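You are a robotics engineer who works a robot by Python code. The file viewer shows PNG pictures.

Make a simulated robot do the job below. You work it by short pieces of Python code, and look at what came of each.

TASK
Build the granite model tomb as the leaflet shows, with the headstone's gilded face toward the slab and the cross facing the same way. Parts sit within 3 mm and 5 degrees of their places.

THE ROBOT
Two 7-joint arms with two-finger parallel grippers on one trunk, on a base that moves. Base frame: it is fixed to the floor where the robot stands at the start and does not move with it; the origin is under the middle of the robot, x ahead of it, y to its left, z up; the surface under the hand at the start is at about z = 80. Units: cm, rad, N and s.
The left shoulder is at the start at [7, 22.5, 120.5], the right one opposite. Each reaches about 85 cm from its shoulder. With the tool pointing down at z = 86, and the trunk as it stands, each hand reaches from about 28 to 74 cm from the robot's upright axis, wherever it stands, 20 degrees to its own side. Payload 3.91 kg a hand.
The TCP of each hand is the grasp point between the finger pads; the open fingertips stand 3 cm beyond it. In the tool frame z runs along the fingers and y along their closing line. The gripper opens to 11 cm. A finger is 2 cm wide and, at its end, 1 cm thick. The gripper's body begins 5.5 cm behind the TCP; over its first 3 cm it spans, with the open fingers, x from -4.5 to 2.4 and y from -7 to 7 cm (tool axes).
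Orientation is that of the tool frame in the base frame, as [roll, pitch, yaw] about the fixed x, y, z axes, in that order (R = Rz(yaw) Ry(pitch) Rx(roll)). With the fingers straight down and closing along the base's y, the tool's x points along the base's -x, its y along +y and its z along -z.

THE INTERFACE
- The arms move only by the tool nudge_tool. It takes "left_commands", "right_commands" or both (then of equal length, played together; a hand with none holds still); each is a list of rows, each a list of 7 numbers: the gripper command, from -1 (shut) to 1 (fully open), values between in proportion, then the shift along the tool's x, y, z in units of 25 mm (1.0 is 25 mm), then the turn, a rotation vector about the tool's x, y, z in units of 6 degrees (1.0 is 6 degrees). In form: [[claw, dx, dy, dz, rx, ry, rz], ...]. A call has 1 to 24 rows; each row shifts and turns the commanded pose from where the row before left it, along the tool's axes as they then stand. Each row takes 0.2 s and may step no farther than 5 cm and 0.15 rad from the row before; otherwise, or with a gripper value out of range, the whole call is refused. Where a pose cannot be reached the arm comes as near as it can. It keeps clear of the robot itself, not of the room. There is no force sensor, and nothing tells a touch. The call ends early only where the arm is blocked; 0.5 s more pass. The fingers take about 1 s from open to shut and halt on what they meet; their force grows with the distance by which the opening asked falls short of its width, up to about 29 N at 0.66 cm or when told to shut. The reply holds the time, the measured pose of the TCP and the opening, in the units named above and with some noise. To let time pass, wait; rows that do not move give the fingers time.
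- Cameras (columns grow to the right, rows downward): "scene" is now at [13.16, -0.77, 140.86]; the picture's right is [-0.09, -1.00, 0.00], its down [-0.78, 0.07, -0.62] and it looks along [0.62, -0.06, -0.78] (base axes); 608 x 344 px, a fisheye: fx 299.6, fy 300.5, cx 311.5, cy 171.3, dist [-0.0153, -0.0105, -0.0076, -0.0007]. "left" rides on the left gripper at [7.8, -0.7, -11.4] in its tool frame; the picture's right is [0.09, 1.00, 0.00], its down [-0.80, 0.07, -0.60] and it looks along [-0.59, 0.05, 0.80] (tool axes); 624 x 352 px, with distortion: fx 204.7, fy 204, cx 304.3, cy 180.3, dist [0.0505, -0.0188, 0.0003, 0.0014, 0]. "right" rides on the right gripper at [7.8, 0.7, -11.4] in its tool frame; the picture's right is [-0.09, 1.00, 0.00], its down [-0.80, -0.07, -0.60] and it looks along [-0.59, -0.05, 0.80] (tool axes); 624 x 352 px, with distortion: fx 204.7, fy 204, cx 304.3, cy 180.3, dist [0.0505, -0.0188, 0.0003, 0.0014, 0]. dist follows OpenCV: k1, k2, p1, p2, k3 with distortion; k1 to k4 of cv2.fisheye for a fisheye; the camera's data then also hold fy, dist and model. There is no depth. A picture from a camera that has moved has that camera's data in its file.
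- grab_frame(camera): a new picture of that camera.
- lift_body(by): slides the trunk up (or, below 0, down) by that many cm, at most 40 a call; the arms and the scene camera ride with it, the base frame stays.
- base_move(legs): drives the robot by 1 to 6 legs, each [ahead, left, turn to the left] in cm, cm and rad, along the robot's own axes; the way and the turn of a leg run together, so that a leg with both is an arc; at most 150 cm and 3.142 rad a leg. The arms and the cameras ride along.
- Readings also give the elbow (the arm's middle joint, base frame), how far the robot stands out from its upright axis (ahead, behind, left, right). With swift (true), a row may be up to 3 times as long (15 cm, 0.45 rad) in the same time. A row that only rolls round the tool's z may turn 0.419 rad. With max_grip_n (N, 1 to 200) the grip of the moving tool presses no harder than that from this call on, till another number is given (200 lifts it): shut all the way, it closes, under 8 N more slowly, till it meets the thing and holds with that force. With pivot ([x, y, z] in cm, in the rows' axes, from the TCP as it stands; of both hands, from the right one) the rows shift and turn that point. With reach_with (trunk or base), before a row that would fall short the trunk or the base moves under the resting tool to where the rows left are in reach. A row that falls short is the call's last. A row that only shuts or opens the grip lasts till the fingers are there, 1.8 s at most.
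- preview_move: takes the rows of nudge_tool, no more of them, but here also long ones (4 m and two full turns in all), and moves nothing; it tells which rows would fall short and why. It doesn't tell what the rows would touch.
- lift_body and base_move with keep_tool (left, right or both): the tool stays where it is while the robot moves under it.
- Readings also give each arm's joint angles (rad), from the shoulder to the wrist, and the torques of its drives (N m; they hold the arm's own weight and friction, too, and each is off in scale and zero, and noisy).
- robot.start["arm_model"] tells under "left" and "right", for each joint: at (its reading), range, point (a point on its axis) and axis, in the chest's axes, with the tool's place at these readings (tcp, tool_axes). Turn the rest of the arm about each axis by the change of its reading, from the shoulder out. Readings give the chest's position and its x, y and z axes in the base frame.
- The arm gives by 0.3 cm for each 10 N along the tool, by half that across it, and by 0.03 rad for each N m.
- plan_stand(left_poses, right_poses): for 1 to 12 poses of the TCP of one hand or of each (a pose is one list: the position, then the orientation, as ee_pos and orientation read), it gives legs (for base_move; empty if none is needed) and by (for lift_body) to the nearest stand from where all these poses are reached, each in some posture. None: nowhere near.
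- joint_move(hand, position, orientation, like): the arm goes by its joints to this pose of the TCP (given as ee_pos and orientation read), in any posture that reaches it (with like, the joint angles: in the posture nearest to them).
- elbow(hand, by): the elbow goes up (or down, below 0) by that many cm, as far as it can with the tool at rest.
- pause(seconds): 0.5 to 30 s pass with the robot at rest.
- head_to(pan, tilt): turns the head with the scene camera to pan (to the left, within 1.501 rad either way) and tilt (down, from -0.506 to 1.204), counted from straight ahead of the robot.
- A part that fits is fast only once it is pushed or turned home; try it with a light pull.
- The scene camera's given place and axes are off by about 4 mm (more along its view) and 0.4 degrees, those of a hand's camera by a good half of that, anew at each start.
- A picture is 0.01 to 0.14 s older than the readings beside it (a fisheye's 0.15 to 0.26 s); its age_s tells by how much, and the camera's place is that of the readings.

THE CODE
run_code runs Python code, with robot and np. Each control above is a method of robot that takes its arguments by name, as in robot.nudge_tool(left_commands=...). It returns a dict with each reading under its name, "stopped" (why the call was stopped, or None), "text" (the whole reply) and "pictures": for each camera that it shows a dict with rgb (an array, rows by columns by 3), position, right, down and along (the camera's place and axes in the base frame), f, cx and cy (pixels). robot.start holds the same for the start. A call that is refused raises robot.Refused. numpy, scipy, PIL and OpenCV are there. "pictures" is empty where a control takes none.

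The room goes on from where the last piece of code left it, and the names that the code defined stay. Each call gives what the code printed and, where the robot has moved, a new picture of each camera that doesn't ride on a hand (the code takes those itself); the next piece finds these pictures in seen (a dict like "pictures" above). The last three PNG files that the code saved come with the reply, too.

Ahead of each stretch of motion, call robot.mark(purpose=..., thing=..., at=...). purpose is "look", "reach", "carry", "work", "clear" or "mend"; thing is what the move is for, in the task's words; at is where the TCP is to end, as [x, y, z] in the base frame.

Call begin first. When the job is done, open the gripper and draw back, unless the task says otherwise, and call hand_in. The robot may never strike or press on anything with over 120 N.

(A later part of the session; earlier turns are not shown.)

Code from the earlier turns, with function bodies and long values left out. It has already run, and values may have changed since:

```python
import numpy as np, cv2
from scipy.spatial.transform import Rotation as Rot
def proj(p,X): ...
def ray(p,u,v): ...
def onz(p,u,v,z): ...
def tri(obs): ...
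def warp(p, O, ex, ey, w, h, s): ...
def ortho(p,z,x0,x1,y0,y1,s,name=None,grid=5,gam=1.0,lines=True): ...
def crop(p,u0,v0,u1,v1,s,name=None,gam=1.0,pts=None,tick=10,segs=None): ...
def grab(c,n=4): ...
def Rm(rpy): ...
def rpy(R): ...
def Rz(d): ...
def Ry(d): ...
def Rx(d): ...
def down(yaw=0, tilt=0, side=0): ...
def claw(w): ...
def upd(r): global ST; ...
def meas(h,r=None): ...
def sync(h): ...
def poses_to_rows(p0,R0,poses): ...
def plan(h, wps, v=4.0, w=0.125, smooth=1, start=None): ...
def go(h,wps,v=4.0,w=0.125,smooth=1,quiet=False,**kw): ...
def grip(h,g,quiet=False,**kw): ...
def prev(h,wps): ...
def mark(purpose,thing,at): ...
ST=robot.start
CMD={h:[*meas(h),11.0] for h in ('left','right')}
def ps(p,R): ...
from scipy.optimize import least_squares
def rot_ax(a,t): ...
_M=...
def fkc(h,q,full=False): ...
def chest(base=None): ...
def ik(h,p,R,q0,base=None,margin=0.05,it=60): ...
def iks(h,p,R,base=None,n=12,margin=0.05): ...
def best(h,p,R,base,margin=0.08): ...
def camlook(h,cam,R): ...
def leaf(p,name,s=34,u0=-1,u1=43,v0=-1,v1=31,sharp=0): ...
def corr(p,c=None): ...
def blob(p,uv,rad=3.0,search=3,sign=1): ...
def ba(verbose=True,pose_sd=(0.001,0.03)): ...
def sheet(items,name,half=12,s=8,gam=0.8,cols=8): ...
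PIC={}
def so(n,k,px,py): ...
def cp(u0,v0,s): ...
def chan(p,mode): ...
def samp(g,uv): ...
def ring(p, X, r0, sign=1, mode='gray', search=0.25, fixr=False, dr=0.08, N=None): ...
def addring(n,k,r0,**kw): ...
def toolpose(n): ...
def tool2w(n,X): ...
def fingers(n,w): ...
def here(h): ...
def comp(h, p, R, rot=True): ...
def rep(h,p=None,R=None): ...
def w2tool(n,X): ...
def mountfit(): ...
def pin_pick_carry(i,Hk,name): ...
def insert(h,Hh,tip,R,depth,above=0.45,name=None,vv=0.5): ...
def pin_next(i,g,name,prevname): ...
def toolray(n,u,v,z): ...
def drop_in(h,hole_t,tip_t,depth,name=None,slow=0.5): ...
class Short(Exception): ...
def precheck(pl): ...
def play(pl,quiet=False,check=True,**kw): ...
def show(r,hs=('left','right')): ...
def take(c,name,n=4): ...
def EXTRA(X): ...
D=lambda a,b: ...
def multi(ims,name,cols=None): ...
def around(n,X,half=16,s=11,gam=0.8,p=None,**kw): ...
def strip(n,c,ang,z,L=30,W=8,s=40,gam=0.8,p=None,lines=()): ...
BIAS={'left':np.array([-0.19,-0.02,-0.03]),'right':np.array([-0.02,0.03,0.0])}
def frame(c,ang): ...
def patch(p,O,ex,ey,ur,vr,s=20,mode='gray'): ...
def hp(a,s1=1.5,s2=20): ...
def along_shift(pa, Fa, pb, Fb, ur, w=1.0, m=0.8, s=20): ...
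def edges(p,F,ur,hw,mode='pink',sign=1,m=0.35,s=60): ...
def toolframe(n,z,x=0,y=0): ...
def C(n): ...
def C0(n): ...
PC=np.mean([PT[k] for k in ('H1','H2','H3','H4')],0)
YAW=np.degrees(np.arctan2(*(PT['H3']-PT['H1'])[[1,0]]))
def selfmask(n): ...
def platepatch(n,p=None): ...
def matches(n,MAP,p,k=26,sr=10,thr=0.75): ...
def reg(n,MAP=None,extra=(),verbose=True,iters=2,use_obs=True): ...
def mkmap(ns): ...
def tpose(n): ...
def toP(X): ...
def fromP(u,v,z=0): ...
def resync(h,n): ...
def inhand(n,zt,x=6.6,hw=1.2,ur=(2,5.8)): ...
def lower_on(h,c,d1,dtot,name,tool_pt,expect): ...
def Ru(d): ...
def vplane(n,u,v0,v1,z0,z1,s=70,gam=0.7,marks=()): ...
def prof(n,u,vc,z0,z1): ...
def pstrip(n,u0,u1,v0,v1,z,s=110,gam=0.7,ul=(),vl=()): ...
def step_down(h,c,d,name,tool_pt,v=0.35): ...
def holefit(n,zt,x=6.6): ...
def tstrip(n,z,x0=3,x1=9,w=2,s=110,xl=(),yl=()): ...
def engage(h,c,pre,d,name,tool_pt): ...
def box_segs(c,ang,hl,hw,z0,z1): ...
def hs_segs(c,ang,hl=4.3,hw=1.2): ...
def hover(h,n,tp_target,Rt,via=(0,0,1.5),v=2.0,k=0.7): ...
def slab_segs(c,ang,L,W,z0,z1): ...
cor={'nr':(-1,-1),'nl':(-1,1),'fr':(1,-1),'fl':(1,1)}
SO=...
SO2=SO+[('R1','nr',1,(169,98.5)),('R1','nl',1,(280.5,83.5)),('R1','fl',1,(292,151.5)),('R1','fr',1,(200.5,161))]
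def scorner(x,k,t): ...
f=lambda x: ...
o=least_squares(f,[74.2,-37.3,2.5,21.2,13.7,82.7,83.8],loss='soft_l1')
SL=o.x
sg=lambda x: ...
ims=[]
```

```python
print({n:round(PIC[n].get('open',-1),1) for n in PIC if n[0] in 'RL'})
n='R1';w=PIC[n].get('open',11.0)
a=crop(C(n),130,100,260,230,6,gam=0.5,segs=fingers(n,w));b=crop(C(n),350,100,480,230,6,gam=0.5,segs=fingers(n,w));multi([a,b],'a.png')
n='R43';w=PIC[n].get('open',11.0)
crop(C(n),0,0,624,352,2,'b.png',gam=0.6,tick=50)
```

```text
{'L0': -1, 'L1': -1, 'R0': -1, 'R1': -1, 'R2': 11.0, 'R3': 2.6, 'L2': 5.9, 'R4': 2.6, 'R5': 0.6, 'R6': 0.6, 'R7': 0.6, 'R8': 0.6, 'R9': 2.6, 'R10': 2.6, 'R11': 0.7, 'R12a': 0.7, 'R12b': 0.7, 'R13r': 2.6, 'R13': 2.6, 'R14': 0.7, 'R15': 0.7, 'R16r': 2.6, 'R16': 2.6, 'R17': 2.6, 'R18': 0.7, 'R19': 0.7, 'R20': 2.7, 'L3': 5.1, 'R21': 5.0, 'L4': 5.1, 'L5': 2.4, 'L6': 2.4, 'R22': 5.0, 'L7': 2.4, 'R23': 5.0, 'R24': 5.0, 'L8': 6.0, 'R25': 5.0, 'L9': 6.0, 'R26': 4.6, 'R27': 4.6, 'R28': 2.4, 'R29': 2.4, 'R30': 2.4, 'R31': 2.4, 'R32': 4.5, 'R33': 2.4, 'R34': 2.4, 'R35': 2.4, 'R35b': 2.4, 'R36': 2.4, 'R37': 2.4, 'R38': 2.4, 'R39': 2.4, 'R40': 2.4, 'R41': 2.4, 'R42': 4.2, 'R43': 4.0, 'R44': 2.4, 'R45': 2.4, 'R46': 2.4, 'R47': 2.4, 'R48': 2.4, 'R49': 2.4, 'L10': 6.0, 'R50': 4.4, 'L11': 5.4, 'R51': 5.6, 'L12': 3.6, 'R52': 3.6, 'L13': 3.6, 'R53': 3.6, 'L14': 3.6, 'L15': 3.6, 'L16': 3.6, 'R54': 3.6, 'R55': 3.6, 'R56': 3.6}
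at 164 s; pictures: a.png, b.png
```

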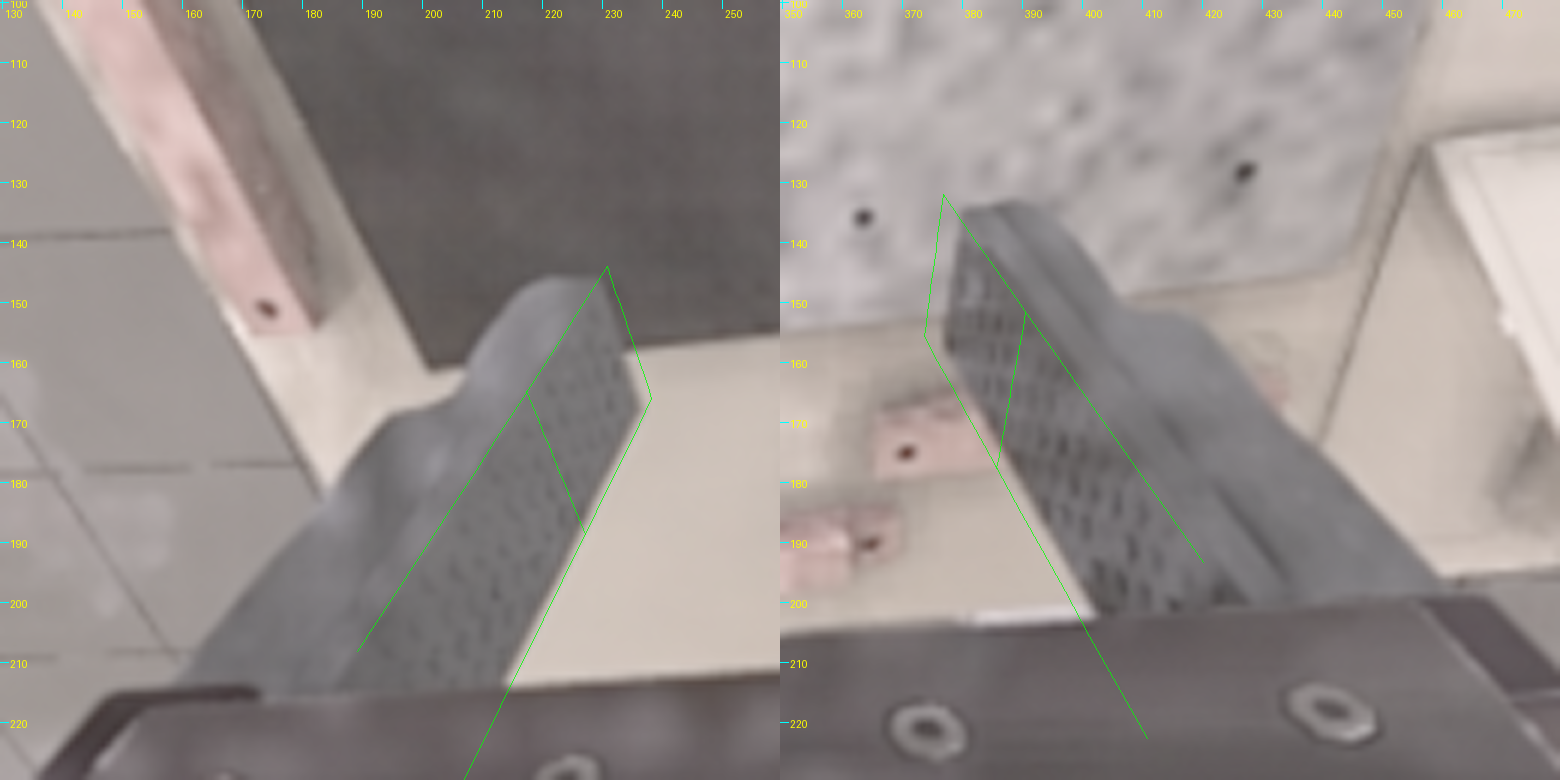

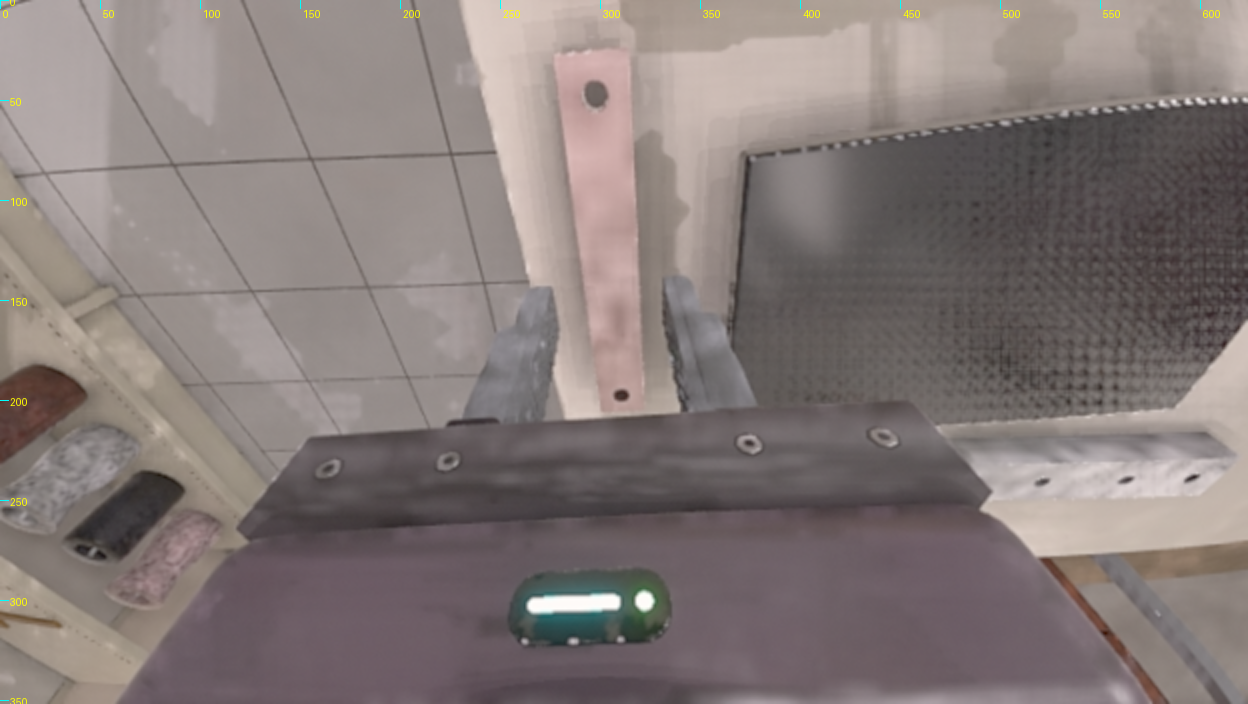

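```python
TILT=6.0;HW=SL[4]/2
def sq(h,c,ang,zb,gap=0.0,tilt=TILT,tip=0.25,along=0.0):
    # TCP pose with the finger's inner tip corner 'gap' outside the slab's long edge; ang: direction from right hand to left hand
    yaw=ang if h=='right' else ang-180;R=down(yaw,tilt);inw=Rz(yaw)@[1,0,0]
    P=np.array([c[0],c[1],zb+tip])-inw*(HW+gap)+along*(Rz(ang)@[0,1,0])
    return P-R@np.array([-0.9,0,3.0]),R
S0c,S0a,S0z=SL[:2],SL[2],82.93
S1c,S1a,S1z=PC[:2],YAW+90,PC[2]+2.8
def segd(a,b,c,d):
    A=np.linspace(a,b,15);B=np.linspace(c,d,15);return np.linalg.norm(A[:,None]-B[None],axis=2).min()
def links(h,q,base):
    c,Cc=chest(base);p,R,P,A=fkc(h,q,True);W=lambda x:Cc@x+c
    return [W(P[1]),W(P[3]),W(P[5]),W(p-R[:,2]*8)]
def pathchk(base,verbose=False,zc=88.0,N=6,q0=None,fa=None):
    Q=dict(q0) if q0 else {};worst=0;md=99;mm=9
    steps=[(S0c,S0a,S0z)]+[(S0c+(S1c-S0c)*s,S0a+(S1a-S0a)*(fa(s) if fa else s),zc) for s in np.linspace(0,1,N)]+[(S1c,S1a,S1z)]
    for c,a,z in steps:
        Lk={}
        for h in ('left','right'):
            p,R=sq(h,c,a,z)
            o=ik(h,p,R,Q[h],base,0.08) if h in Q else best(h,p,R,base)
            Q[h]=o[0];worst=max(worst,o[1]);Lk[h]=links(h,o[0],base)
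            rg=_M[h]['rng'];mm=min(mm,np.minimum(o[0]-rg[:,0],rg[:,1]-o[0]).min())
            if verbose:print(h,p.round(1),o[0].round(2),round(o[1],2),o[2].round(0))
        d=min(segd(Lk['left'][i],Lk['left'][i+1],Lk['right'][j],Lk['right'][j+1]) for i in range(3) for j in range(3));md=min(md,d)
        if verbose:print('  d',round(d,1))
    return round(worst,2),round(md,1),round(mm,2)
print(_M['left']['rng'],_M['right']['rng'])
print(pathchk((24,-18,-27,121),True))
```

```text
[[-1.15192  2.96706]
 [-0.40143  2.56563]
 [-2.56563  2.56563]
 [ 0.03491  2.51327]
 [-1.46608  1.46608]
 [-2.00713  2.00713]
 [-3.00197  3.00197]] [[-1.15192  2.96706]
 [-0.40143  2.56563]
 [-2.56563  2.56563]
 [ 0.03491  2.51327]
 [-1.46608  1.46608]
 [-2.00713  2.00713]
 [-3.00197  3.00197]]
left [ 82.2 -37.1  86.1] [ 1.73 -0.   -2.48  0.91 -0.86  0.76  0.02] 0.0 [ 66. -16. 124.]
right [ 66.1 -37.6  86.1] [ 1.93 -0.01 -2.33  1.64 -0.75  0.22  2.71] 0.0 [ 46. -52. 130.]
  d 17.4
left [ 82.2 -37.1  91.1] [ 1.85  0.02 -2.46  0.99 -0.91  0.8   0.01] 0.01 [ 66. -15. 128.]
right [ 66.1 -37.6  91.1] [ 2.04  0.03 -2.27  1.7  -0.8   0.3   2.72] 0.0 [ 45. -53. 134.]
  d 17.3
left [ 80.2 -28.   91.1] [ 1.93  0.4  -2.32  1.42 -0.99  0.52  0.27] 0.0 [ 69.  -4. 130.]
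right [ 65.  -33.5  91.1] [ 2.07 -0.04 -2.26  1.73 -0.74  0.31  2.52] 0.0 [ 45. -51. 134.]
  d 17.8
left [ 77.5 -19.2  91.1] [ 2.01  0.74 -2.32  1.75 -1.03  0.33  0.53] 0.0 [ 68.   6. 130.]
right [ 64.7 -29.2  91.1] [ 2.09 -0.14 -2.25  1.7  -0.68  0.36  2.31] 0.0 [ 46. -48. 135.]
  d 17.8
left [ 74.1 -10.9  91.1] [ 2.12  1.08 -2.38  2.   -1.12  0.18  0.73] 0.0 [ 65.  16. 128.]
right [ 65.1 -24.3  91.1] [ 2.11 -0.27 -2.23  1.62 -0.63  0.43  2.09] 0.0 [ 47. -44. 135.]
  d 17.8
left [70.3 -3.3 91.1] [ 2.29  1.49 -2.46  2.18 -1.33  0.02  0.85] 0.0 [ 57.  24. 122.]
right [ 65.8 -18.8  91.1] [ 1.87 -0.32 -2.    1.41 -0.97  0.37  1.61] 0.01 [ 49. -43. 129.]
  d 17.8
left [66.2  3.6 91.1] [ 1.58  1.85 -1.73  2.31 -1.38 -0.04  0.96] 0.0 [ 48.  28. 121.]
right [ 66.8 -12.6  91.1] [ 1.42 -0.32 -1.56  1.22 -1.39 -0.1   1.01] 2.61 [ 50. -43. 117.]
  d 19.9
left [66.2  3.6 87.6] [ 1.53  1.82 -1.83  2.27 -1.25 -0.12  0.92] 0.0 [ 49.  28. 121.]
right [ 66.8 -12.6  87.6] [ 1.29 -0.32 -1.53  1.16 -1.39 -0.23  0.93] 2.65 [ 49. -43. 114.]
  d 19.9
(np.float64(2.65), np.float64(17.3), np.float64(0.08))
at 164 s; pictures: none, as the robot has not moved
```

```python
import time;t0=time.time();res=[]
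for y in (-22,-18,-14,-10):
  for hd in (-27,-20,-13,-6):
    for z in (117,121,126):
        r=pathchk((24,y,hd,z),zc=87.5,N=5);res.append((y,hd,z)+tuple(map(float,r)))
  print(time.time()-t0)
for r in res:
    if r[3]<1.0: print(r)
```

```text
2.147103786468506
5.076917886734009
7.956977128982544
11.520632028579712
(-22, -13, 117, 0.55, 14.3, 0.08)
(-18, -20, 121, 0.09, 15.1, 0.08)
(-18, -20, 126, 0.61, 14.3, 0.08)
(-14, -27, 117, 0.57, 16.3, 0.08)
(-14, -27, 121, 0.66, 16.2, 0.08)
(-14, -27, 126, 0.79, 15.0, 0.08)
at 164 s; pictures: none, as the robot has not moved
```

```python
def marg(h,p,R,base):
    lo=None
    for m in (0.02,0.08,0.14,0.2,0.3):
        o=best(h,p,R,base,m)
        if o[1]>0.1: break
        lo=m
    return lo or 0
for tilt in (6,14):
  print('tilt',tilt,' cols: Lpick Rpick Lplace Rplace')
  for y in (-24,-20,-16,-12):
    s='y%d: '%y
    for hd in (-27,-20,-13,-6):
        b=(24,y,hd,121)
        s+=' hd%d '%hd+str([int(100*marg(h,*sq(h,c,a,z+2,tilt=tilt),b)) for c,a,z in ((S0c,S0a,S0z),(S1c,S1a,S1z)) for h in ('left','right')])
    print(s)
```

```text
tilt 6  cols: Lpick Rpick Lplace Rplace
y-24:  hd-27 [30, 30, 20, 0] hd-20 [30, 30, 30, 0] hd-13 [14, 20, 14, 2] hd-6 [0, 20, 20, 20]
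y-20:  hd-27 [30, 30, 20, 0] hd-20 [20, 30, 20, 0] hd-13 [2, 30, 20, 14] hd-6 [0, 20, 30, 30]
y-16:  hd-27 [20, 30, 20, 0] hd-20 [0, 30, 14, 14] hd-13 [0, 30, 20, 20] hd-6 [0, 30, 30, 30]
y-12:  hd-27 [0, 30, 14, 8] hd-20 [0, 30, 20, 20] hd-13 [0, 30, 30, 30] hd-6 [0, 30, 30, 30]
tilt 14  cols: Lpick Rpick Lplace Rplace
y-24:  hd-27 [30, 30, 30, 0] hd-20 [20, 30, 30, 0] hd-13 [0, 20, 30, 14] hd-6 [0, 20, 30, 30]
y-20:  hd-27 [20, 30, 20, 0] hd-20 [0, 30, 30, 14] hd-13 [0, 30, 20, 30] hd-6 [0, 20, 30, 30]
y-16:  hd-27 [0, 30, 20, 8] hd-20 [0, 30, 20, 20] hd-13 [0, 30, 30, 30] hd-6 [0, 30, 30, 30]
y-12:  hd-27 [0, 30, 20, 20] hd-20 [0, 30, 20, 30] hd-13 [0, 30, 30, 30] hd-6 [0, 30, 30, 30]
at 164 s; pictures: none, as the robot has not moved
```

```python
TL={'left':4.0,'right':10.0}
def marg2(h,p,R,base):
    lo=0
    for m in (0.02,0.06,0.1,0.14,0.18,0.22,0.3):
        o=best(h,p,R,base,m)
        if o[1]>0.1: break
        lo=m
    return lo
for z in (117,121):
  print('chest',z)
  for y in (-26,-23,-20,-17):
    s='y%d: '%y
    for hd in (-22,-18,-14,-10):
        b=(24.5,y,hd,z)
        s+=' hd%d '%hd+str([int(100*marg2(h,*sq(h,c,a,zz+2,tilt=TL[h],along=1.0),b)) for h,(c,a,zz) in (('left',(S0c,S0a,S0z)),('right',(S1c,S1a,S1z)))])
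    print(s)
```

```text
chest 117
y-26:  hd-22 [30, 0] hd-18 [30, 0] hd-14 [30, 2] hd-10 [22, 14]
y-23:  hd-22 [30, 0] hd-18 [30, 6] hd-14 [22, 14] hd-10 [10, 22]
y-20:  hd-22 [30, 6] hd-18 [22, 14] hd-14 [14, 22] hd-10 [0, 30]
y-17:  hd-22 [30, 14] hd-18 [14, 22] hd-14 [2, 30] hd-10 [0, 30]
chest 121
y-26:  hd-22 [30, 0] hd-18 [30, 0] hd-14 [30, 2] hd-10 [22, 10]
y-23:  hd-22 [30, 0] hd-18 [30, 2] hd-14 [22, 14] hd-10 [10, 22]
y-20:  hd-22 [30, 6] hd-18 [22, 14] hd-14 [10, 22] hd-10 [2, 30]
y-17:  hd-22 [22, 14] hd-18 [10, 22] hd-14 [2, 30] hd-10 [0, 30]
at 164 s; pictures: none, as the robot has not moved
```

```python
def sq(h,c,ang,zb,gap=0.0,tilt=None,tip=0.25,along=1.0):
    tilt=TL[h] if tilt is None else tilt
    yaw=ang if h=='right' else ang-180;R=down(yaw,tilt);inw=Rz(yaw)@[1,0,0]
    P=np.array([c[0],c[1],zb+tip])-inw*(HW+gap)+along*(Rz(ang)@[0,1,0])
    return P-R@np.array([-0.9,0,3.0]),R
print(pathchk((24.5,-20,-16,121),True,zc=87.7))
print('shelf foot',onz(C('R43'),58,148,0).round(0),onz(C('R43'),130,240,0).round(0))
print([k for k in ST if 'base' in k or 'chest' in k or 'robot' in k]);print(ST['text'][:1500])
```

```text
left [ 82.1 -36.1  86.1] [ 1.68 -0.23 -2.49  0.75 -0.9   0.79 -0.07] 0.01 [ 63. -16. 123.]
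right [ 65.8 -36.6  86. ] [ 1.96  0.19 -2.35  1.88 -0.75  0.01  2.86] 0.0 [ 51. -55. 131.]
  d 17.1
left [ 82.1 -36.1  90.9] [ 1.79 -0.2  -2.44  0.83 -0.96  0.82 -0.08] 0.01 [ 63. -15. 126.]
right [ 65.8 -36.6  90.7] [ 2.07  0.23 -2.3   1.94 -0.81  0.1   2.89] 0.0 [ 49. -56. 134.]
  d 17.0
left [ 79.8 -27.1  90.9] [ 1.86  0.2  -2.22  1.31 -1.05  0.49  0.18] 0.01 [ 66.  -4. 128.]
right [ 64.5 -32.6  90.7] [ 2.09  0.16 -2.28  1.96 -0.75  0.11  2.67] 0.0 [ 50. -54. 135.]
  d 18.2
left [ 76.8 -18.5  90.9] [ 1.9   0.54 -2.18  1.65 -1.08  0.31  0.47] 0.0 [ 66.   6. 129.]
right [ 64.  -28.5  90.7] [ 2.09  0.07 -2.26  1.93 -0.69  0.15  2.44] 0.0 [ 50. -51. 135.]
  d 18.2
left [ 73.2 -10.5  90.9] [ 1.96  0.85 -2.21  1.92 -1.13  0.18  0.71] 0.0 [ 62.  15. 128.]
right [ 64.1 -23.9  90.7] [ 2.09 -0.05 -2.24  1.85 -0.63  0.23  2.21] 0.0 [ 51. -48. 135.]
  d 18.2
left [69.3 -3.1 90.9] [ 2.04  1.17 -2.27  2.12 -1.21  0.07  0.89] 0.0 [ 57.  23. 126.]
right [ 64.8 -18.8  90.7] [ 2.08 -0.19 -2.23  1.71 -0.58  0.35  1.97] 0.01 [ 52. -43. 134.]
  d 18.2
left [65.2  3.4 90.9] [ 2.15  1.54 -2.31  2.25 -1.38 -0.05  1.01] 0.0 [ 48.  28. 121.]
right [ 65.8 -12.8  90.7] [ 1.97 -0.32 -2.13  1.47 -0.72  0.44  1.6 ] 0.02 [ 53. -40. 131.]
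  d 18.2
left [65.2  3.4 87.6] [ 2.08  1.51 -2.37  2.21 -1.26 -0.11  0.98] 0.0 [ 49.  28. 121.]
right [ 65.8 -12.8  87.5] [ 1.84 -0.32 -2.12  1.42 -0.79  0.36  1.52] 0.0 [ 54. -40. 128.]
  d 18.2
(np.float64(0.02), np.float64(17.0), np.float64(0.08))
shelf foot [ 106. -187.    0.] [ 182. -193.    0.]
['robot x, y, heading', 'chest position', 'chest axes']
clock: 164.2
left_ee_pos: [53.91, -4.92, 88.2]
left_orientation: [3.14, 0.0, 1.611]
left_opening: 3.58
left_joint angles: [1.754, -0.115, -1.918, 1.888, -1.166, 0.056, 1.716]
left_joint torques: [10.64, 1.22, 7.24, -0.06, 0.04, -0.19, 0.33]
left_elbow: [52.97, 21.45, 125.63]
right_ee_pos: [79.16, -3.98, 88.16]
right_orientation: [-3.14, -0.003, -1.531]
right_opening: 3.61
right_joint angles: [1.731, 0.469, -2.035, 1.477, -1.194, 0.175, 1.276]
right_joint torques: [18.04, 1.34, 8.51, -1.62, -0.05, -0.19, 0.12]
right_elbow: [67.14, -28.24, 124.55]
right joints allow a turn about the tool's z of: [1.745, -4.538]
trunk travel left (down, up): [-70.5, 23.5]
robot x, y, heading: [23.59, -5.78, 0.313]
stands out: [59.4, 26.5, 28.5, 42.5]
chest position: [24.3, -5.96, 121.07]
chest axes: [[0.9524, 0.3047, -0.0043], [-0.3047, 0.9524, 0.0011], [0.0044, 0.0003, 1.0]]
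head pan, tilt: [-0.094, 0.897]
at 164 s; pictures: none, as the robot has not moved
```

```python
def base_now():
    x,y,hd=ST['robot x, y, heading'];return x,y,np.degrees(hd)
def carry_pose(p,R,b_from,b_to):
    # pose that rides from stand b_from to stand b_to
    D=Rz(b_to[2]-b_from[2]);return np.array([b_to[0],b_to[1],0])+D@(np.array(p)-[b_from[0],b_from[1],0]),D@R
B1=(24.5,-20,-16);B0=base_now()
pr,Rr=carry_pose([64.5,-38.5,94.5],down(12,10),B1,B0)
pl,Rl=carry_pose([75.0,-21.0,94.5],down(-140,4),B1,B0)
print(pr,pl)
l0,r0=CMD['left'][0].copy(),CMD['right'][0].copy()
PL={'left':plan('left',[(l0+[0,0,4.2],None,5.4,2.0),(l0+[2,7,6.4],None,7),(pl,Rl,9)],v=4,start=(l0,CMD['left'][1],5.4)),
    'right':plan('right',[(r0+[0,0,4.2],None,5.4,2.0),(r0+[-1,0,6.0],None,6,1.0),(pr,Rr,9,2.5)],v=4,start=(r0,CMD['right'][1],5.4))}
print({h:len(PL[h]) for h in PL},precheck(PL))
```

```text
[67.10469262  1.20008067 94.5       ] [66.0473375  21.58100313 94.5       ]
{'left': 12, 'right': 13} None
at 164 s; pictures: scene
```

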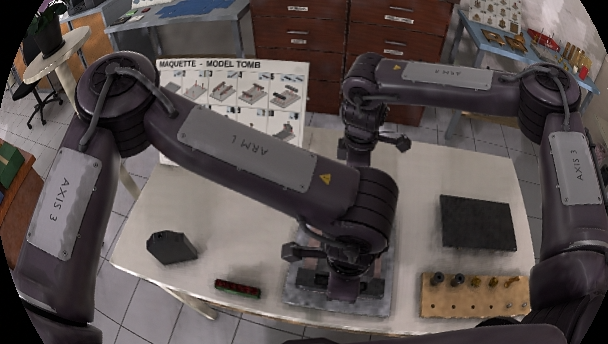

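```python
mark('clear','trough and plinth',pr)
play({h:[(CMD[h][0],CMD[h][1],5.4)] for h in ('left','right')},quiet=True,max_grip_n=200)
print(ST['left_opening'],ST['right_opening'])
play(PL)
take('right','R57');take('left','L17');take('scene','S24')
reg('R57');reg('L17')
multi([crop(C('R57'),0,0,624,250,2,gam=0.7,tick=50),crop(C('L17'),0,0,624,250,2,gam=0.7,tick=50)],'a.png',1)
```

```text
5.38 5.39
t=169.6 chest [24.24, -5.76, 120.59]
 left p=[66.12 21.67 94.21] err=[ 0.07  0.09 -0.29] rerr=[ 0.18 -0.15 -0.07] open=8.97 q=[1.97, 0.54, -2.11, 1.75, -1.16, 0.33, 0.59] tq=[15.7, -0.6, 8.5, -1.1, 0.2, -0.1, 0.3]
 right p=[67.24  1.19 94.64] err=[ 0.14 -0.01  0.14] rerr=[-0.12  0.25  0.12] open=8.98 q=[1.8, 0.53, -1.82, 1.99, -1.27, -0.01, 2.53] tq=[14.4, 0.9, 8.0, -1.0, 0.1, -0.3, 0.1]
R57 42 rms 0.047 [-0.03 -0.18  0.16] [ 0.01  0.04 -0.05]
L17 no matches
at 170 s; pictures: scene, a.png
```

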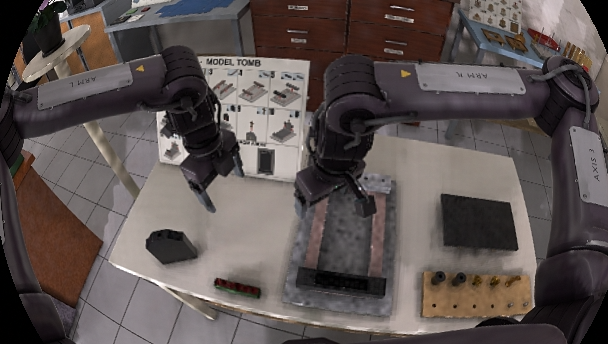

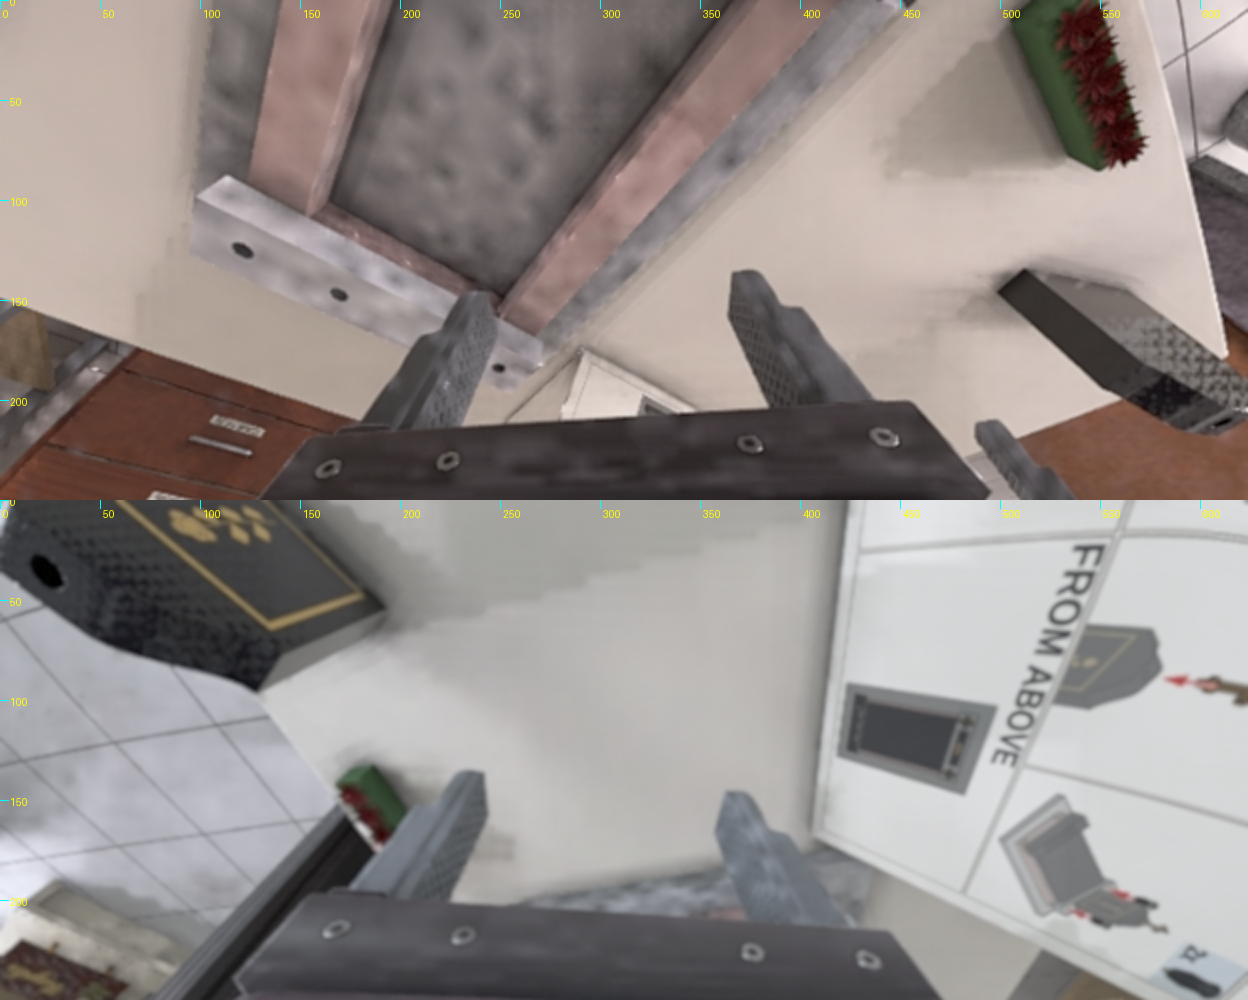

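```python
PLB=box_segs(fromP(12.6,-0.05),YAW,1.8,8.5,PC[2]+2.8,PC[2]+5.0);TRB=box_segs(fromP(-12.6,0),YAW,1.8,8.5,PC[2]+2.8,PC[2]+5.0)
a=crop(C('R57'),85,70,290,205,6,gam=0.8,segs=PLB,pts=[fromP(12.6,v,5) for v in (-6.6,-2.5,2.5,6.6)])
b=crop(C('S24'),285,255,400,315,10,gam=0.5,segs=TRB)
multi([a,b],'a.png',1)
crop(C('L17'),405,70,520,160,11,'b.png',gam=1.0)
```

```text
at 170 s; pictures: a.png, b.png
```

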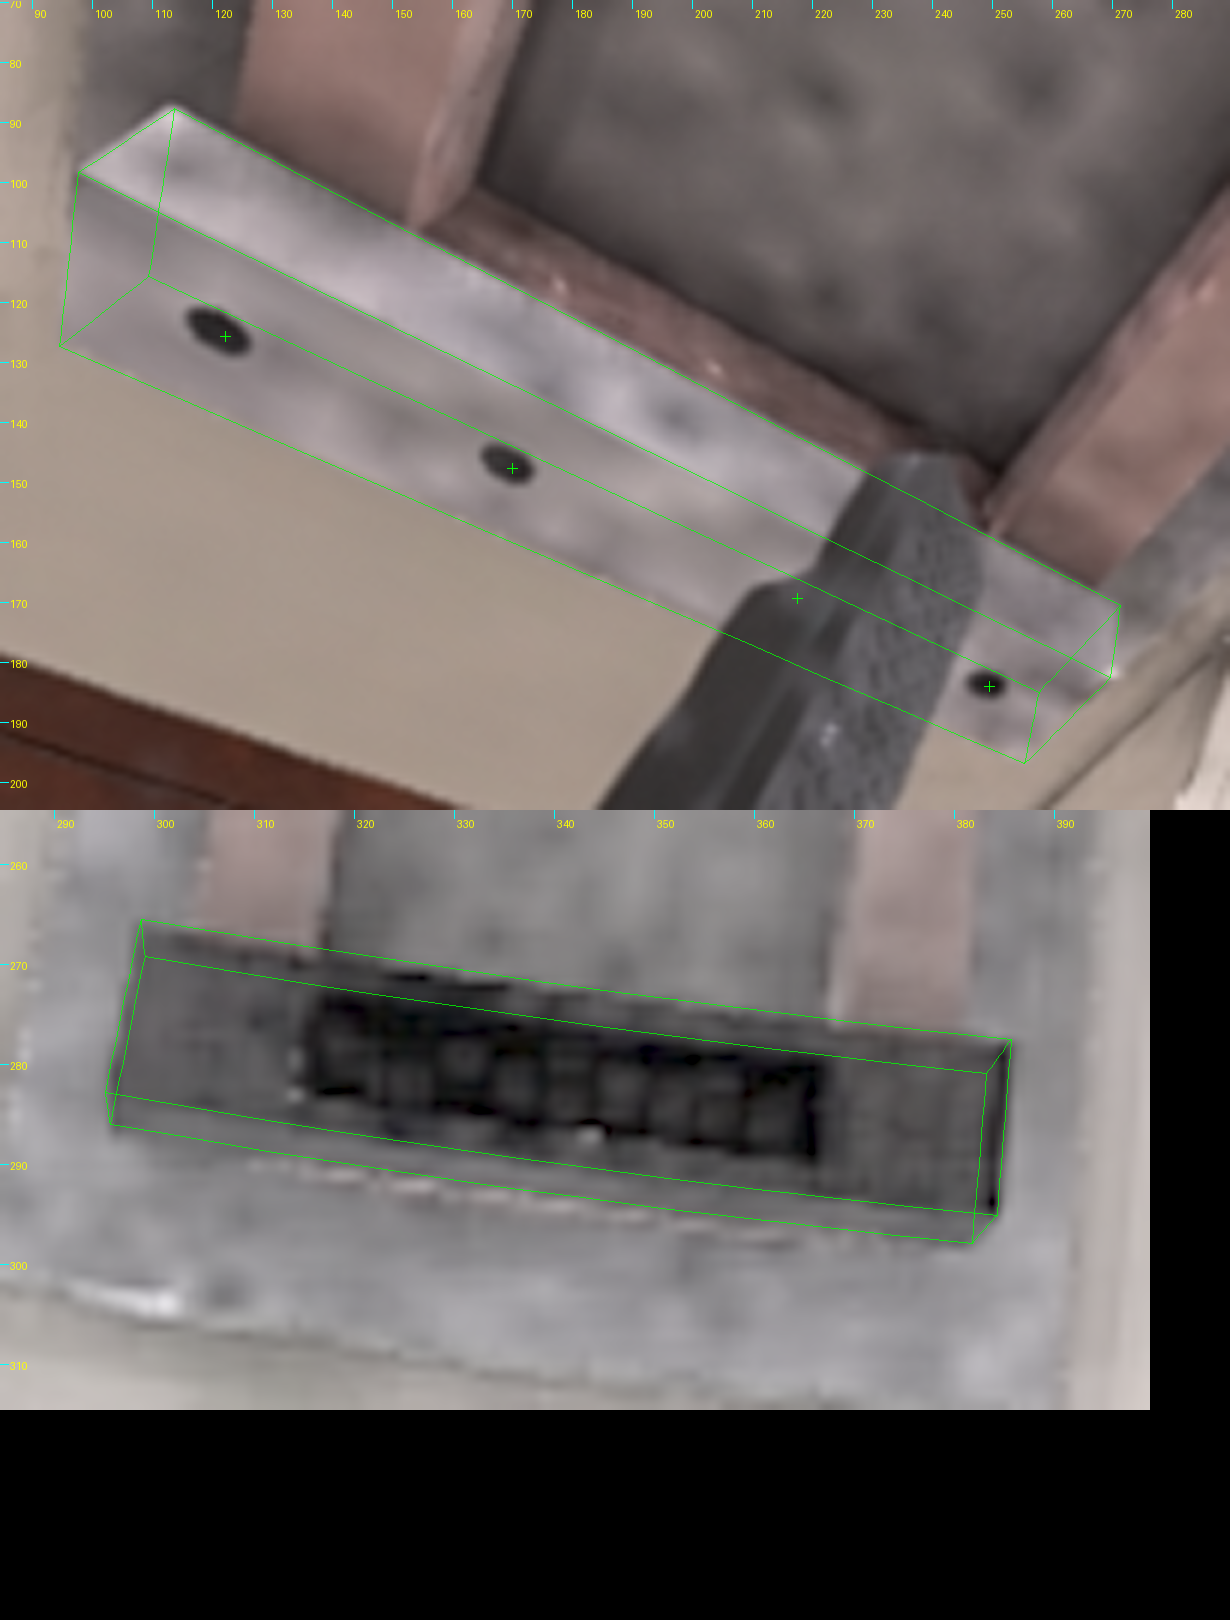

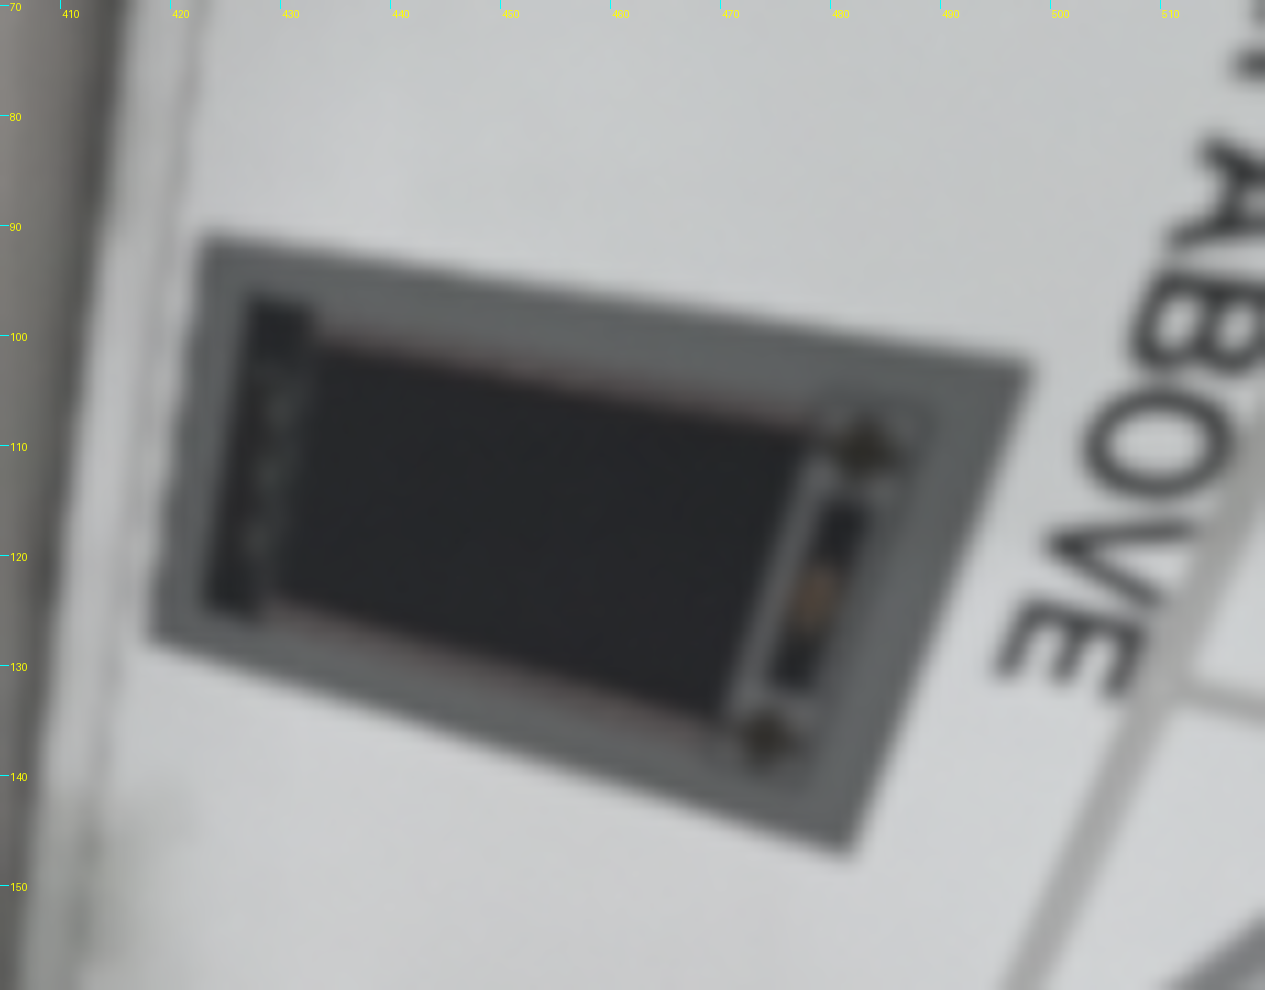

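```python
def leg_to(b):
    x,y,hd=base_now();th=np.radians(b[2]-hd);k=2*np.sin(th/2)/th if abs(th)>1e-6 else 1
    d=Rz(-(hd+np.degrees(th)/2))@[b[0]-x,b[1]-y,0]/k
    return [float(d[0]),float(d[1]),float(th)]
def drive(b,**kw):
    b0=base_now();c0,C0_=chest();lg=leg_to(b);r=upd(robot.base_move(legs=[lg],**kw));c1,C1_=chest()
    print(np.round(lg,2),r['stopped'],r['robot x, y, heading'],r['chest position'])
    for h in CMD:
        D=C1_@C0_.T;p=c1+D@(CMD[h][0]-c0);R=Rot.from_matrix(D@CMD[h][1]).as_matrix();t,Rt=here(h);t2,R2=meas(h)
        print(h,'ride',p.round(2),'cam',t.round(2),'ee',t2.round(2),np.degrees(Rot.from_matrix(Rt@R.T).as_rotvec()).round(2))
        CMD[h]=[(t+t2)/2,Rot.from_matrix([Rt,R2]).mean().as_matrix(),CMD[h][2]];BIAS[h]=np.zeros(3)
    return r
mark('reach','slab',[64.5,-38.5,94.5])
r=drive(B1)
take('right','R58');take('left','L18');take('scene','S25')
multi([crop(C('R58'),0,0,624,250,2,gam=0.7,tick=50,segs=sg(SL)),crop(C('L18'),0,0,624,250,2,gam=0.7,tick=50,segs=sg(SL))],'a.png',1)
```

```text
[  0.68 -14.44  -0.59] None [24.76, -20.3, -0.278] [25.16, -20.63, 120.61]
left ride [ 75.11 -21.09  94.52] cam [ 75.22 -20.79  94.39] ee [ 74.95 -20.91  94.28] [ 0.04 -0.17 -0.05]
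right ride [ 64.67 -38.63  94.51] cam [ 64.76 -38.47  94.43] ee [ 64.87 -38.48  94.63] [0.07 0.33 0.17]
at 172 s; pictures: scene, a.png
```

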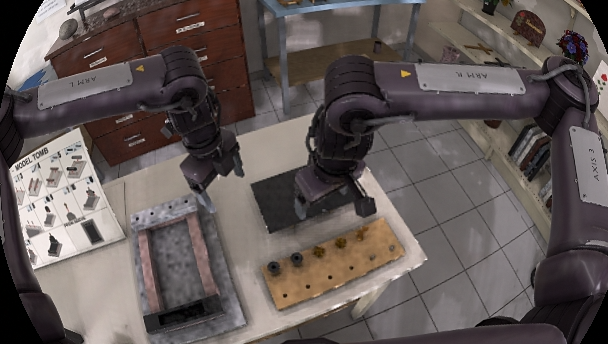

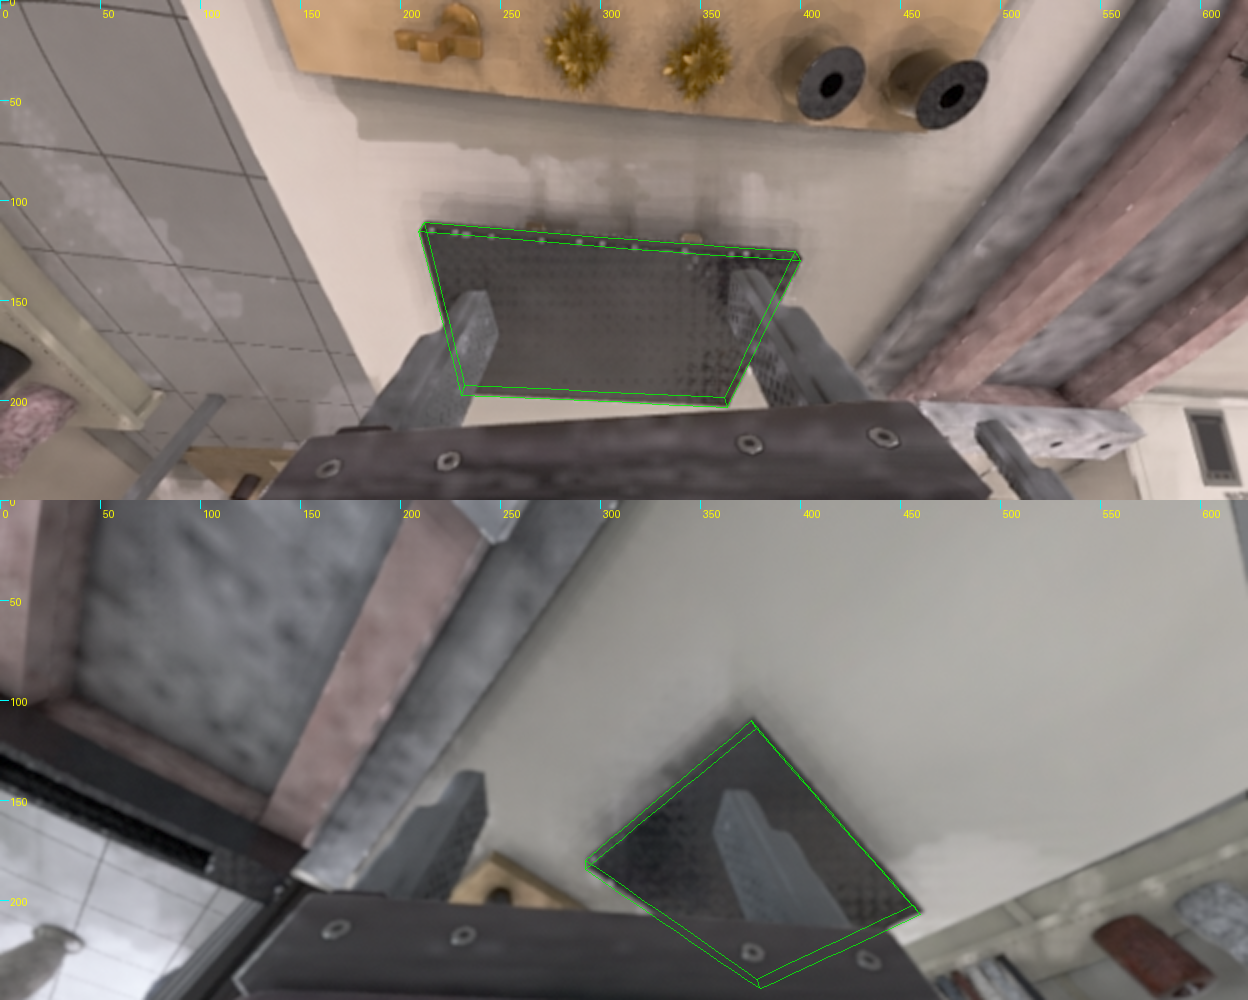

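```python
def carry_path(c0,a0,z0,c1,a1,z1,n,gap,g=9.0,fa=None,tips=None):
    out={'left':[],'right':[]}
    for s in np.linspace(0,1,n+1)[1:]:
        for h in out:
            p,R=sq(h,np.array(c0)+(np.array(c1)-c0)*s,a0+(a1-a0)*s,z0+(z1-z0)*s,gap);out[h].append((p,R,g))
    return out
seq={h:[] for h in ('left','right')}
for h in seq:
    seq[h].append((*sq(h,S0c,S0a,S0z+4,1.0),9.0));seq[h].append((*sq(h,S0c,S0a,S0z,0.6),9.0));seq[h].append((*sq(h,S0c,S0a,S0z,-0.6),9.0));seq[h].append((*sq(h,S0c,S0a,87.8,-0.6),9.0))
cp_=carry_path(S0c,S0a,87.8,S1c,S1a,87.8,16,-0.6)
for h in seq:
    seq[h]+=cp_[h];seq[h].append((*sq(h,S1c,S1a,S1z,-0.6),9.0));seq[h].append((*sq(h,S1c,S1a,S1z,0.6),9.0));seq[h].append((*sq(h,S1c,S1a,S1z+5,1.5),9.0))
r=robot.preview_move(**{h+'_commands':poses_to_rows(CMD[h][0],CMD[h][1],seq[h]) for h in seq});print(r['text']);print({k:v for k,v in r.items() if k not in('text','pictures')})
```

```text
every row is in reach
{'stopped': None, 'every row is in reach': ''}
at 172 s; pictures: scene
```

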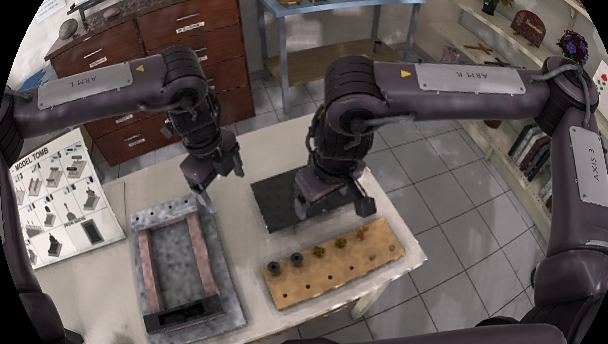

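```python
PL={}
for h in ('left','right'):
    p,R=sq(h,S0c,S0a,S0z,0.8,tip=0.75)
    if h=='left': W=[(p+[0.8,2.0,5.0],down(-172,4),9.0,3.5),(p+[0.2,0,2.2],R,9.0,2.5),(p,R,9.0,1.2)]
    else: W=[(p+[-0.2,0,2.2],R,9.0,1.2),(p,R,9.0,1.2)]
    PL[h]=plan(h,W)
print({h:len(PL[h]) for h in PL})
mark('reach','slab',PL['right'][-1][0])
play(PL)
take('right','R59');take('left','L19');take('scene','S26')
for h in PL: rep(h)
multi([crop(C('R59'),100,60,520,230,3,gam=0.6,tick=50,segs=sg(SL)+fingers('R59',9.0)),crop(C('L19'),100,60,520,230,3,gam=0.6,tick=50,segs=sg(SL)+fingers('L19',9.0))],'a.png',1)
multi([crop(C('R59'),100,60,520,230,3,gam=0.6,tick=50),crop(C('L19'),100,60,520,230,3,gam=0.6,tick=50)],'b.png',1)
```

```text
{'left': 10, 'right': 9}
t=175.1 chest [25.15, -20.63, 120.9]
 left p=[ 82.89 -36.02  86.46] err=[ 0.01  0.01 -0.15] rerr=[ 0.26  0.13 -0.21] open=8.97 q=[1.66, -0.19, -2.35, 0.72, -1.07, 0.7, -0.23] tq=[19.9, 1.2, 4.7, -3.6, -0.0, -0.2, 0.3]
 right p=[ 65.18 -36.6   86.53] err=[0.14 0.01 0.05] rerr=[-0.09 -0.03  0.11] open=8.98 q=[1.62, 0.41, -1.9, 1.88, -1.19, -0.21, 2.7] tq=[14.0, 1.5, 8.0, 0.4, -0.0, -0.3, 0.1]
left true [ 83.01 -36.01  86.71] err-cmd [0.12 0.03 0.1 ] [ 0.25  0.15 -0.21]
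right true [ 64.93 -36.61  86.46] err-cmd [-0.11 -0.   -0.01] [-0.03  0.02  0.12]
at 175 s; pictures: scene, a.png, b.png
```

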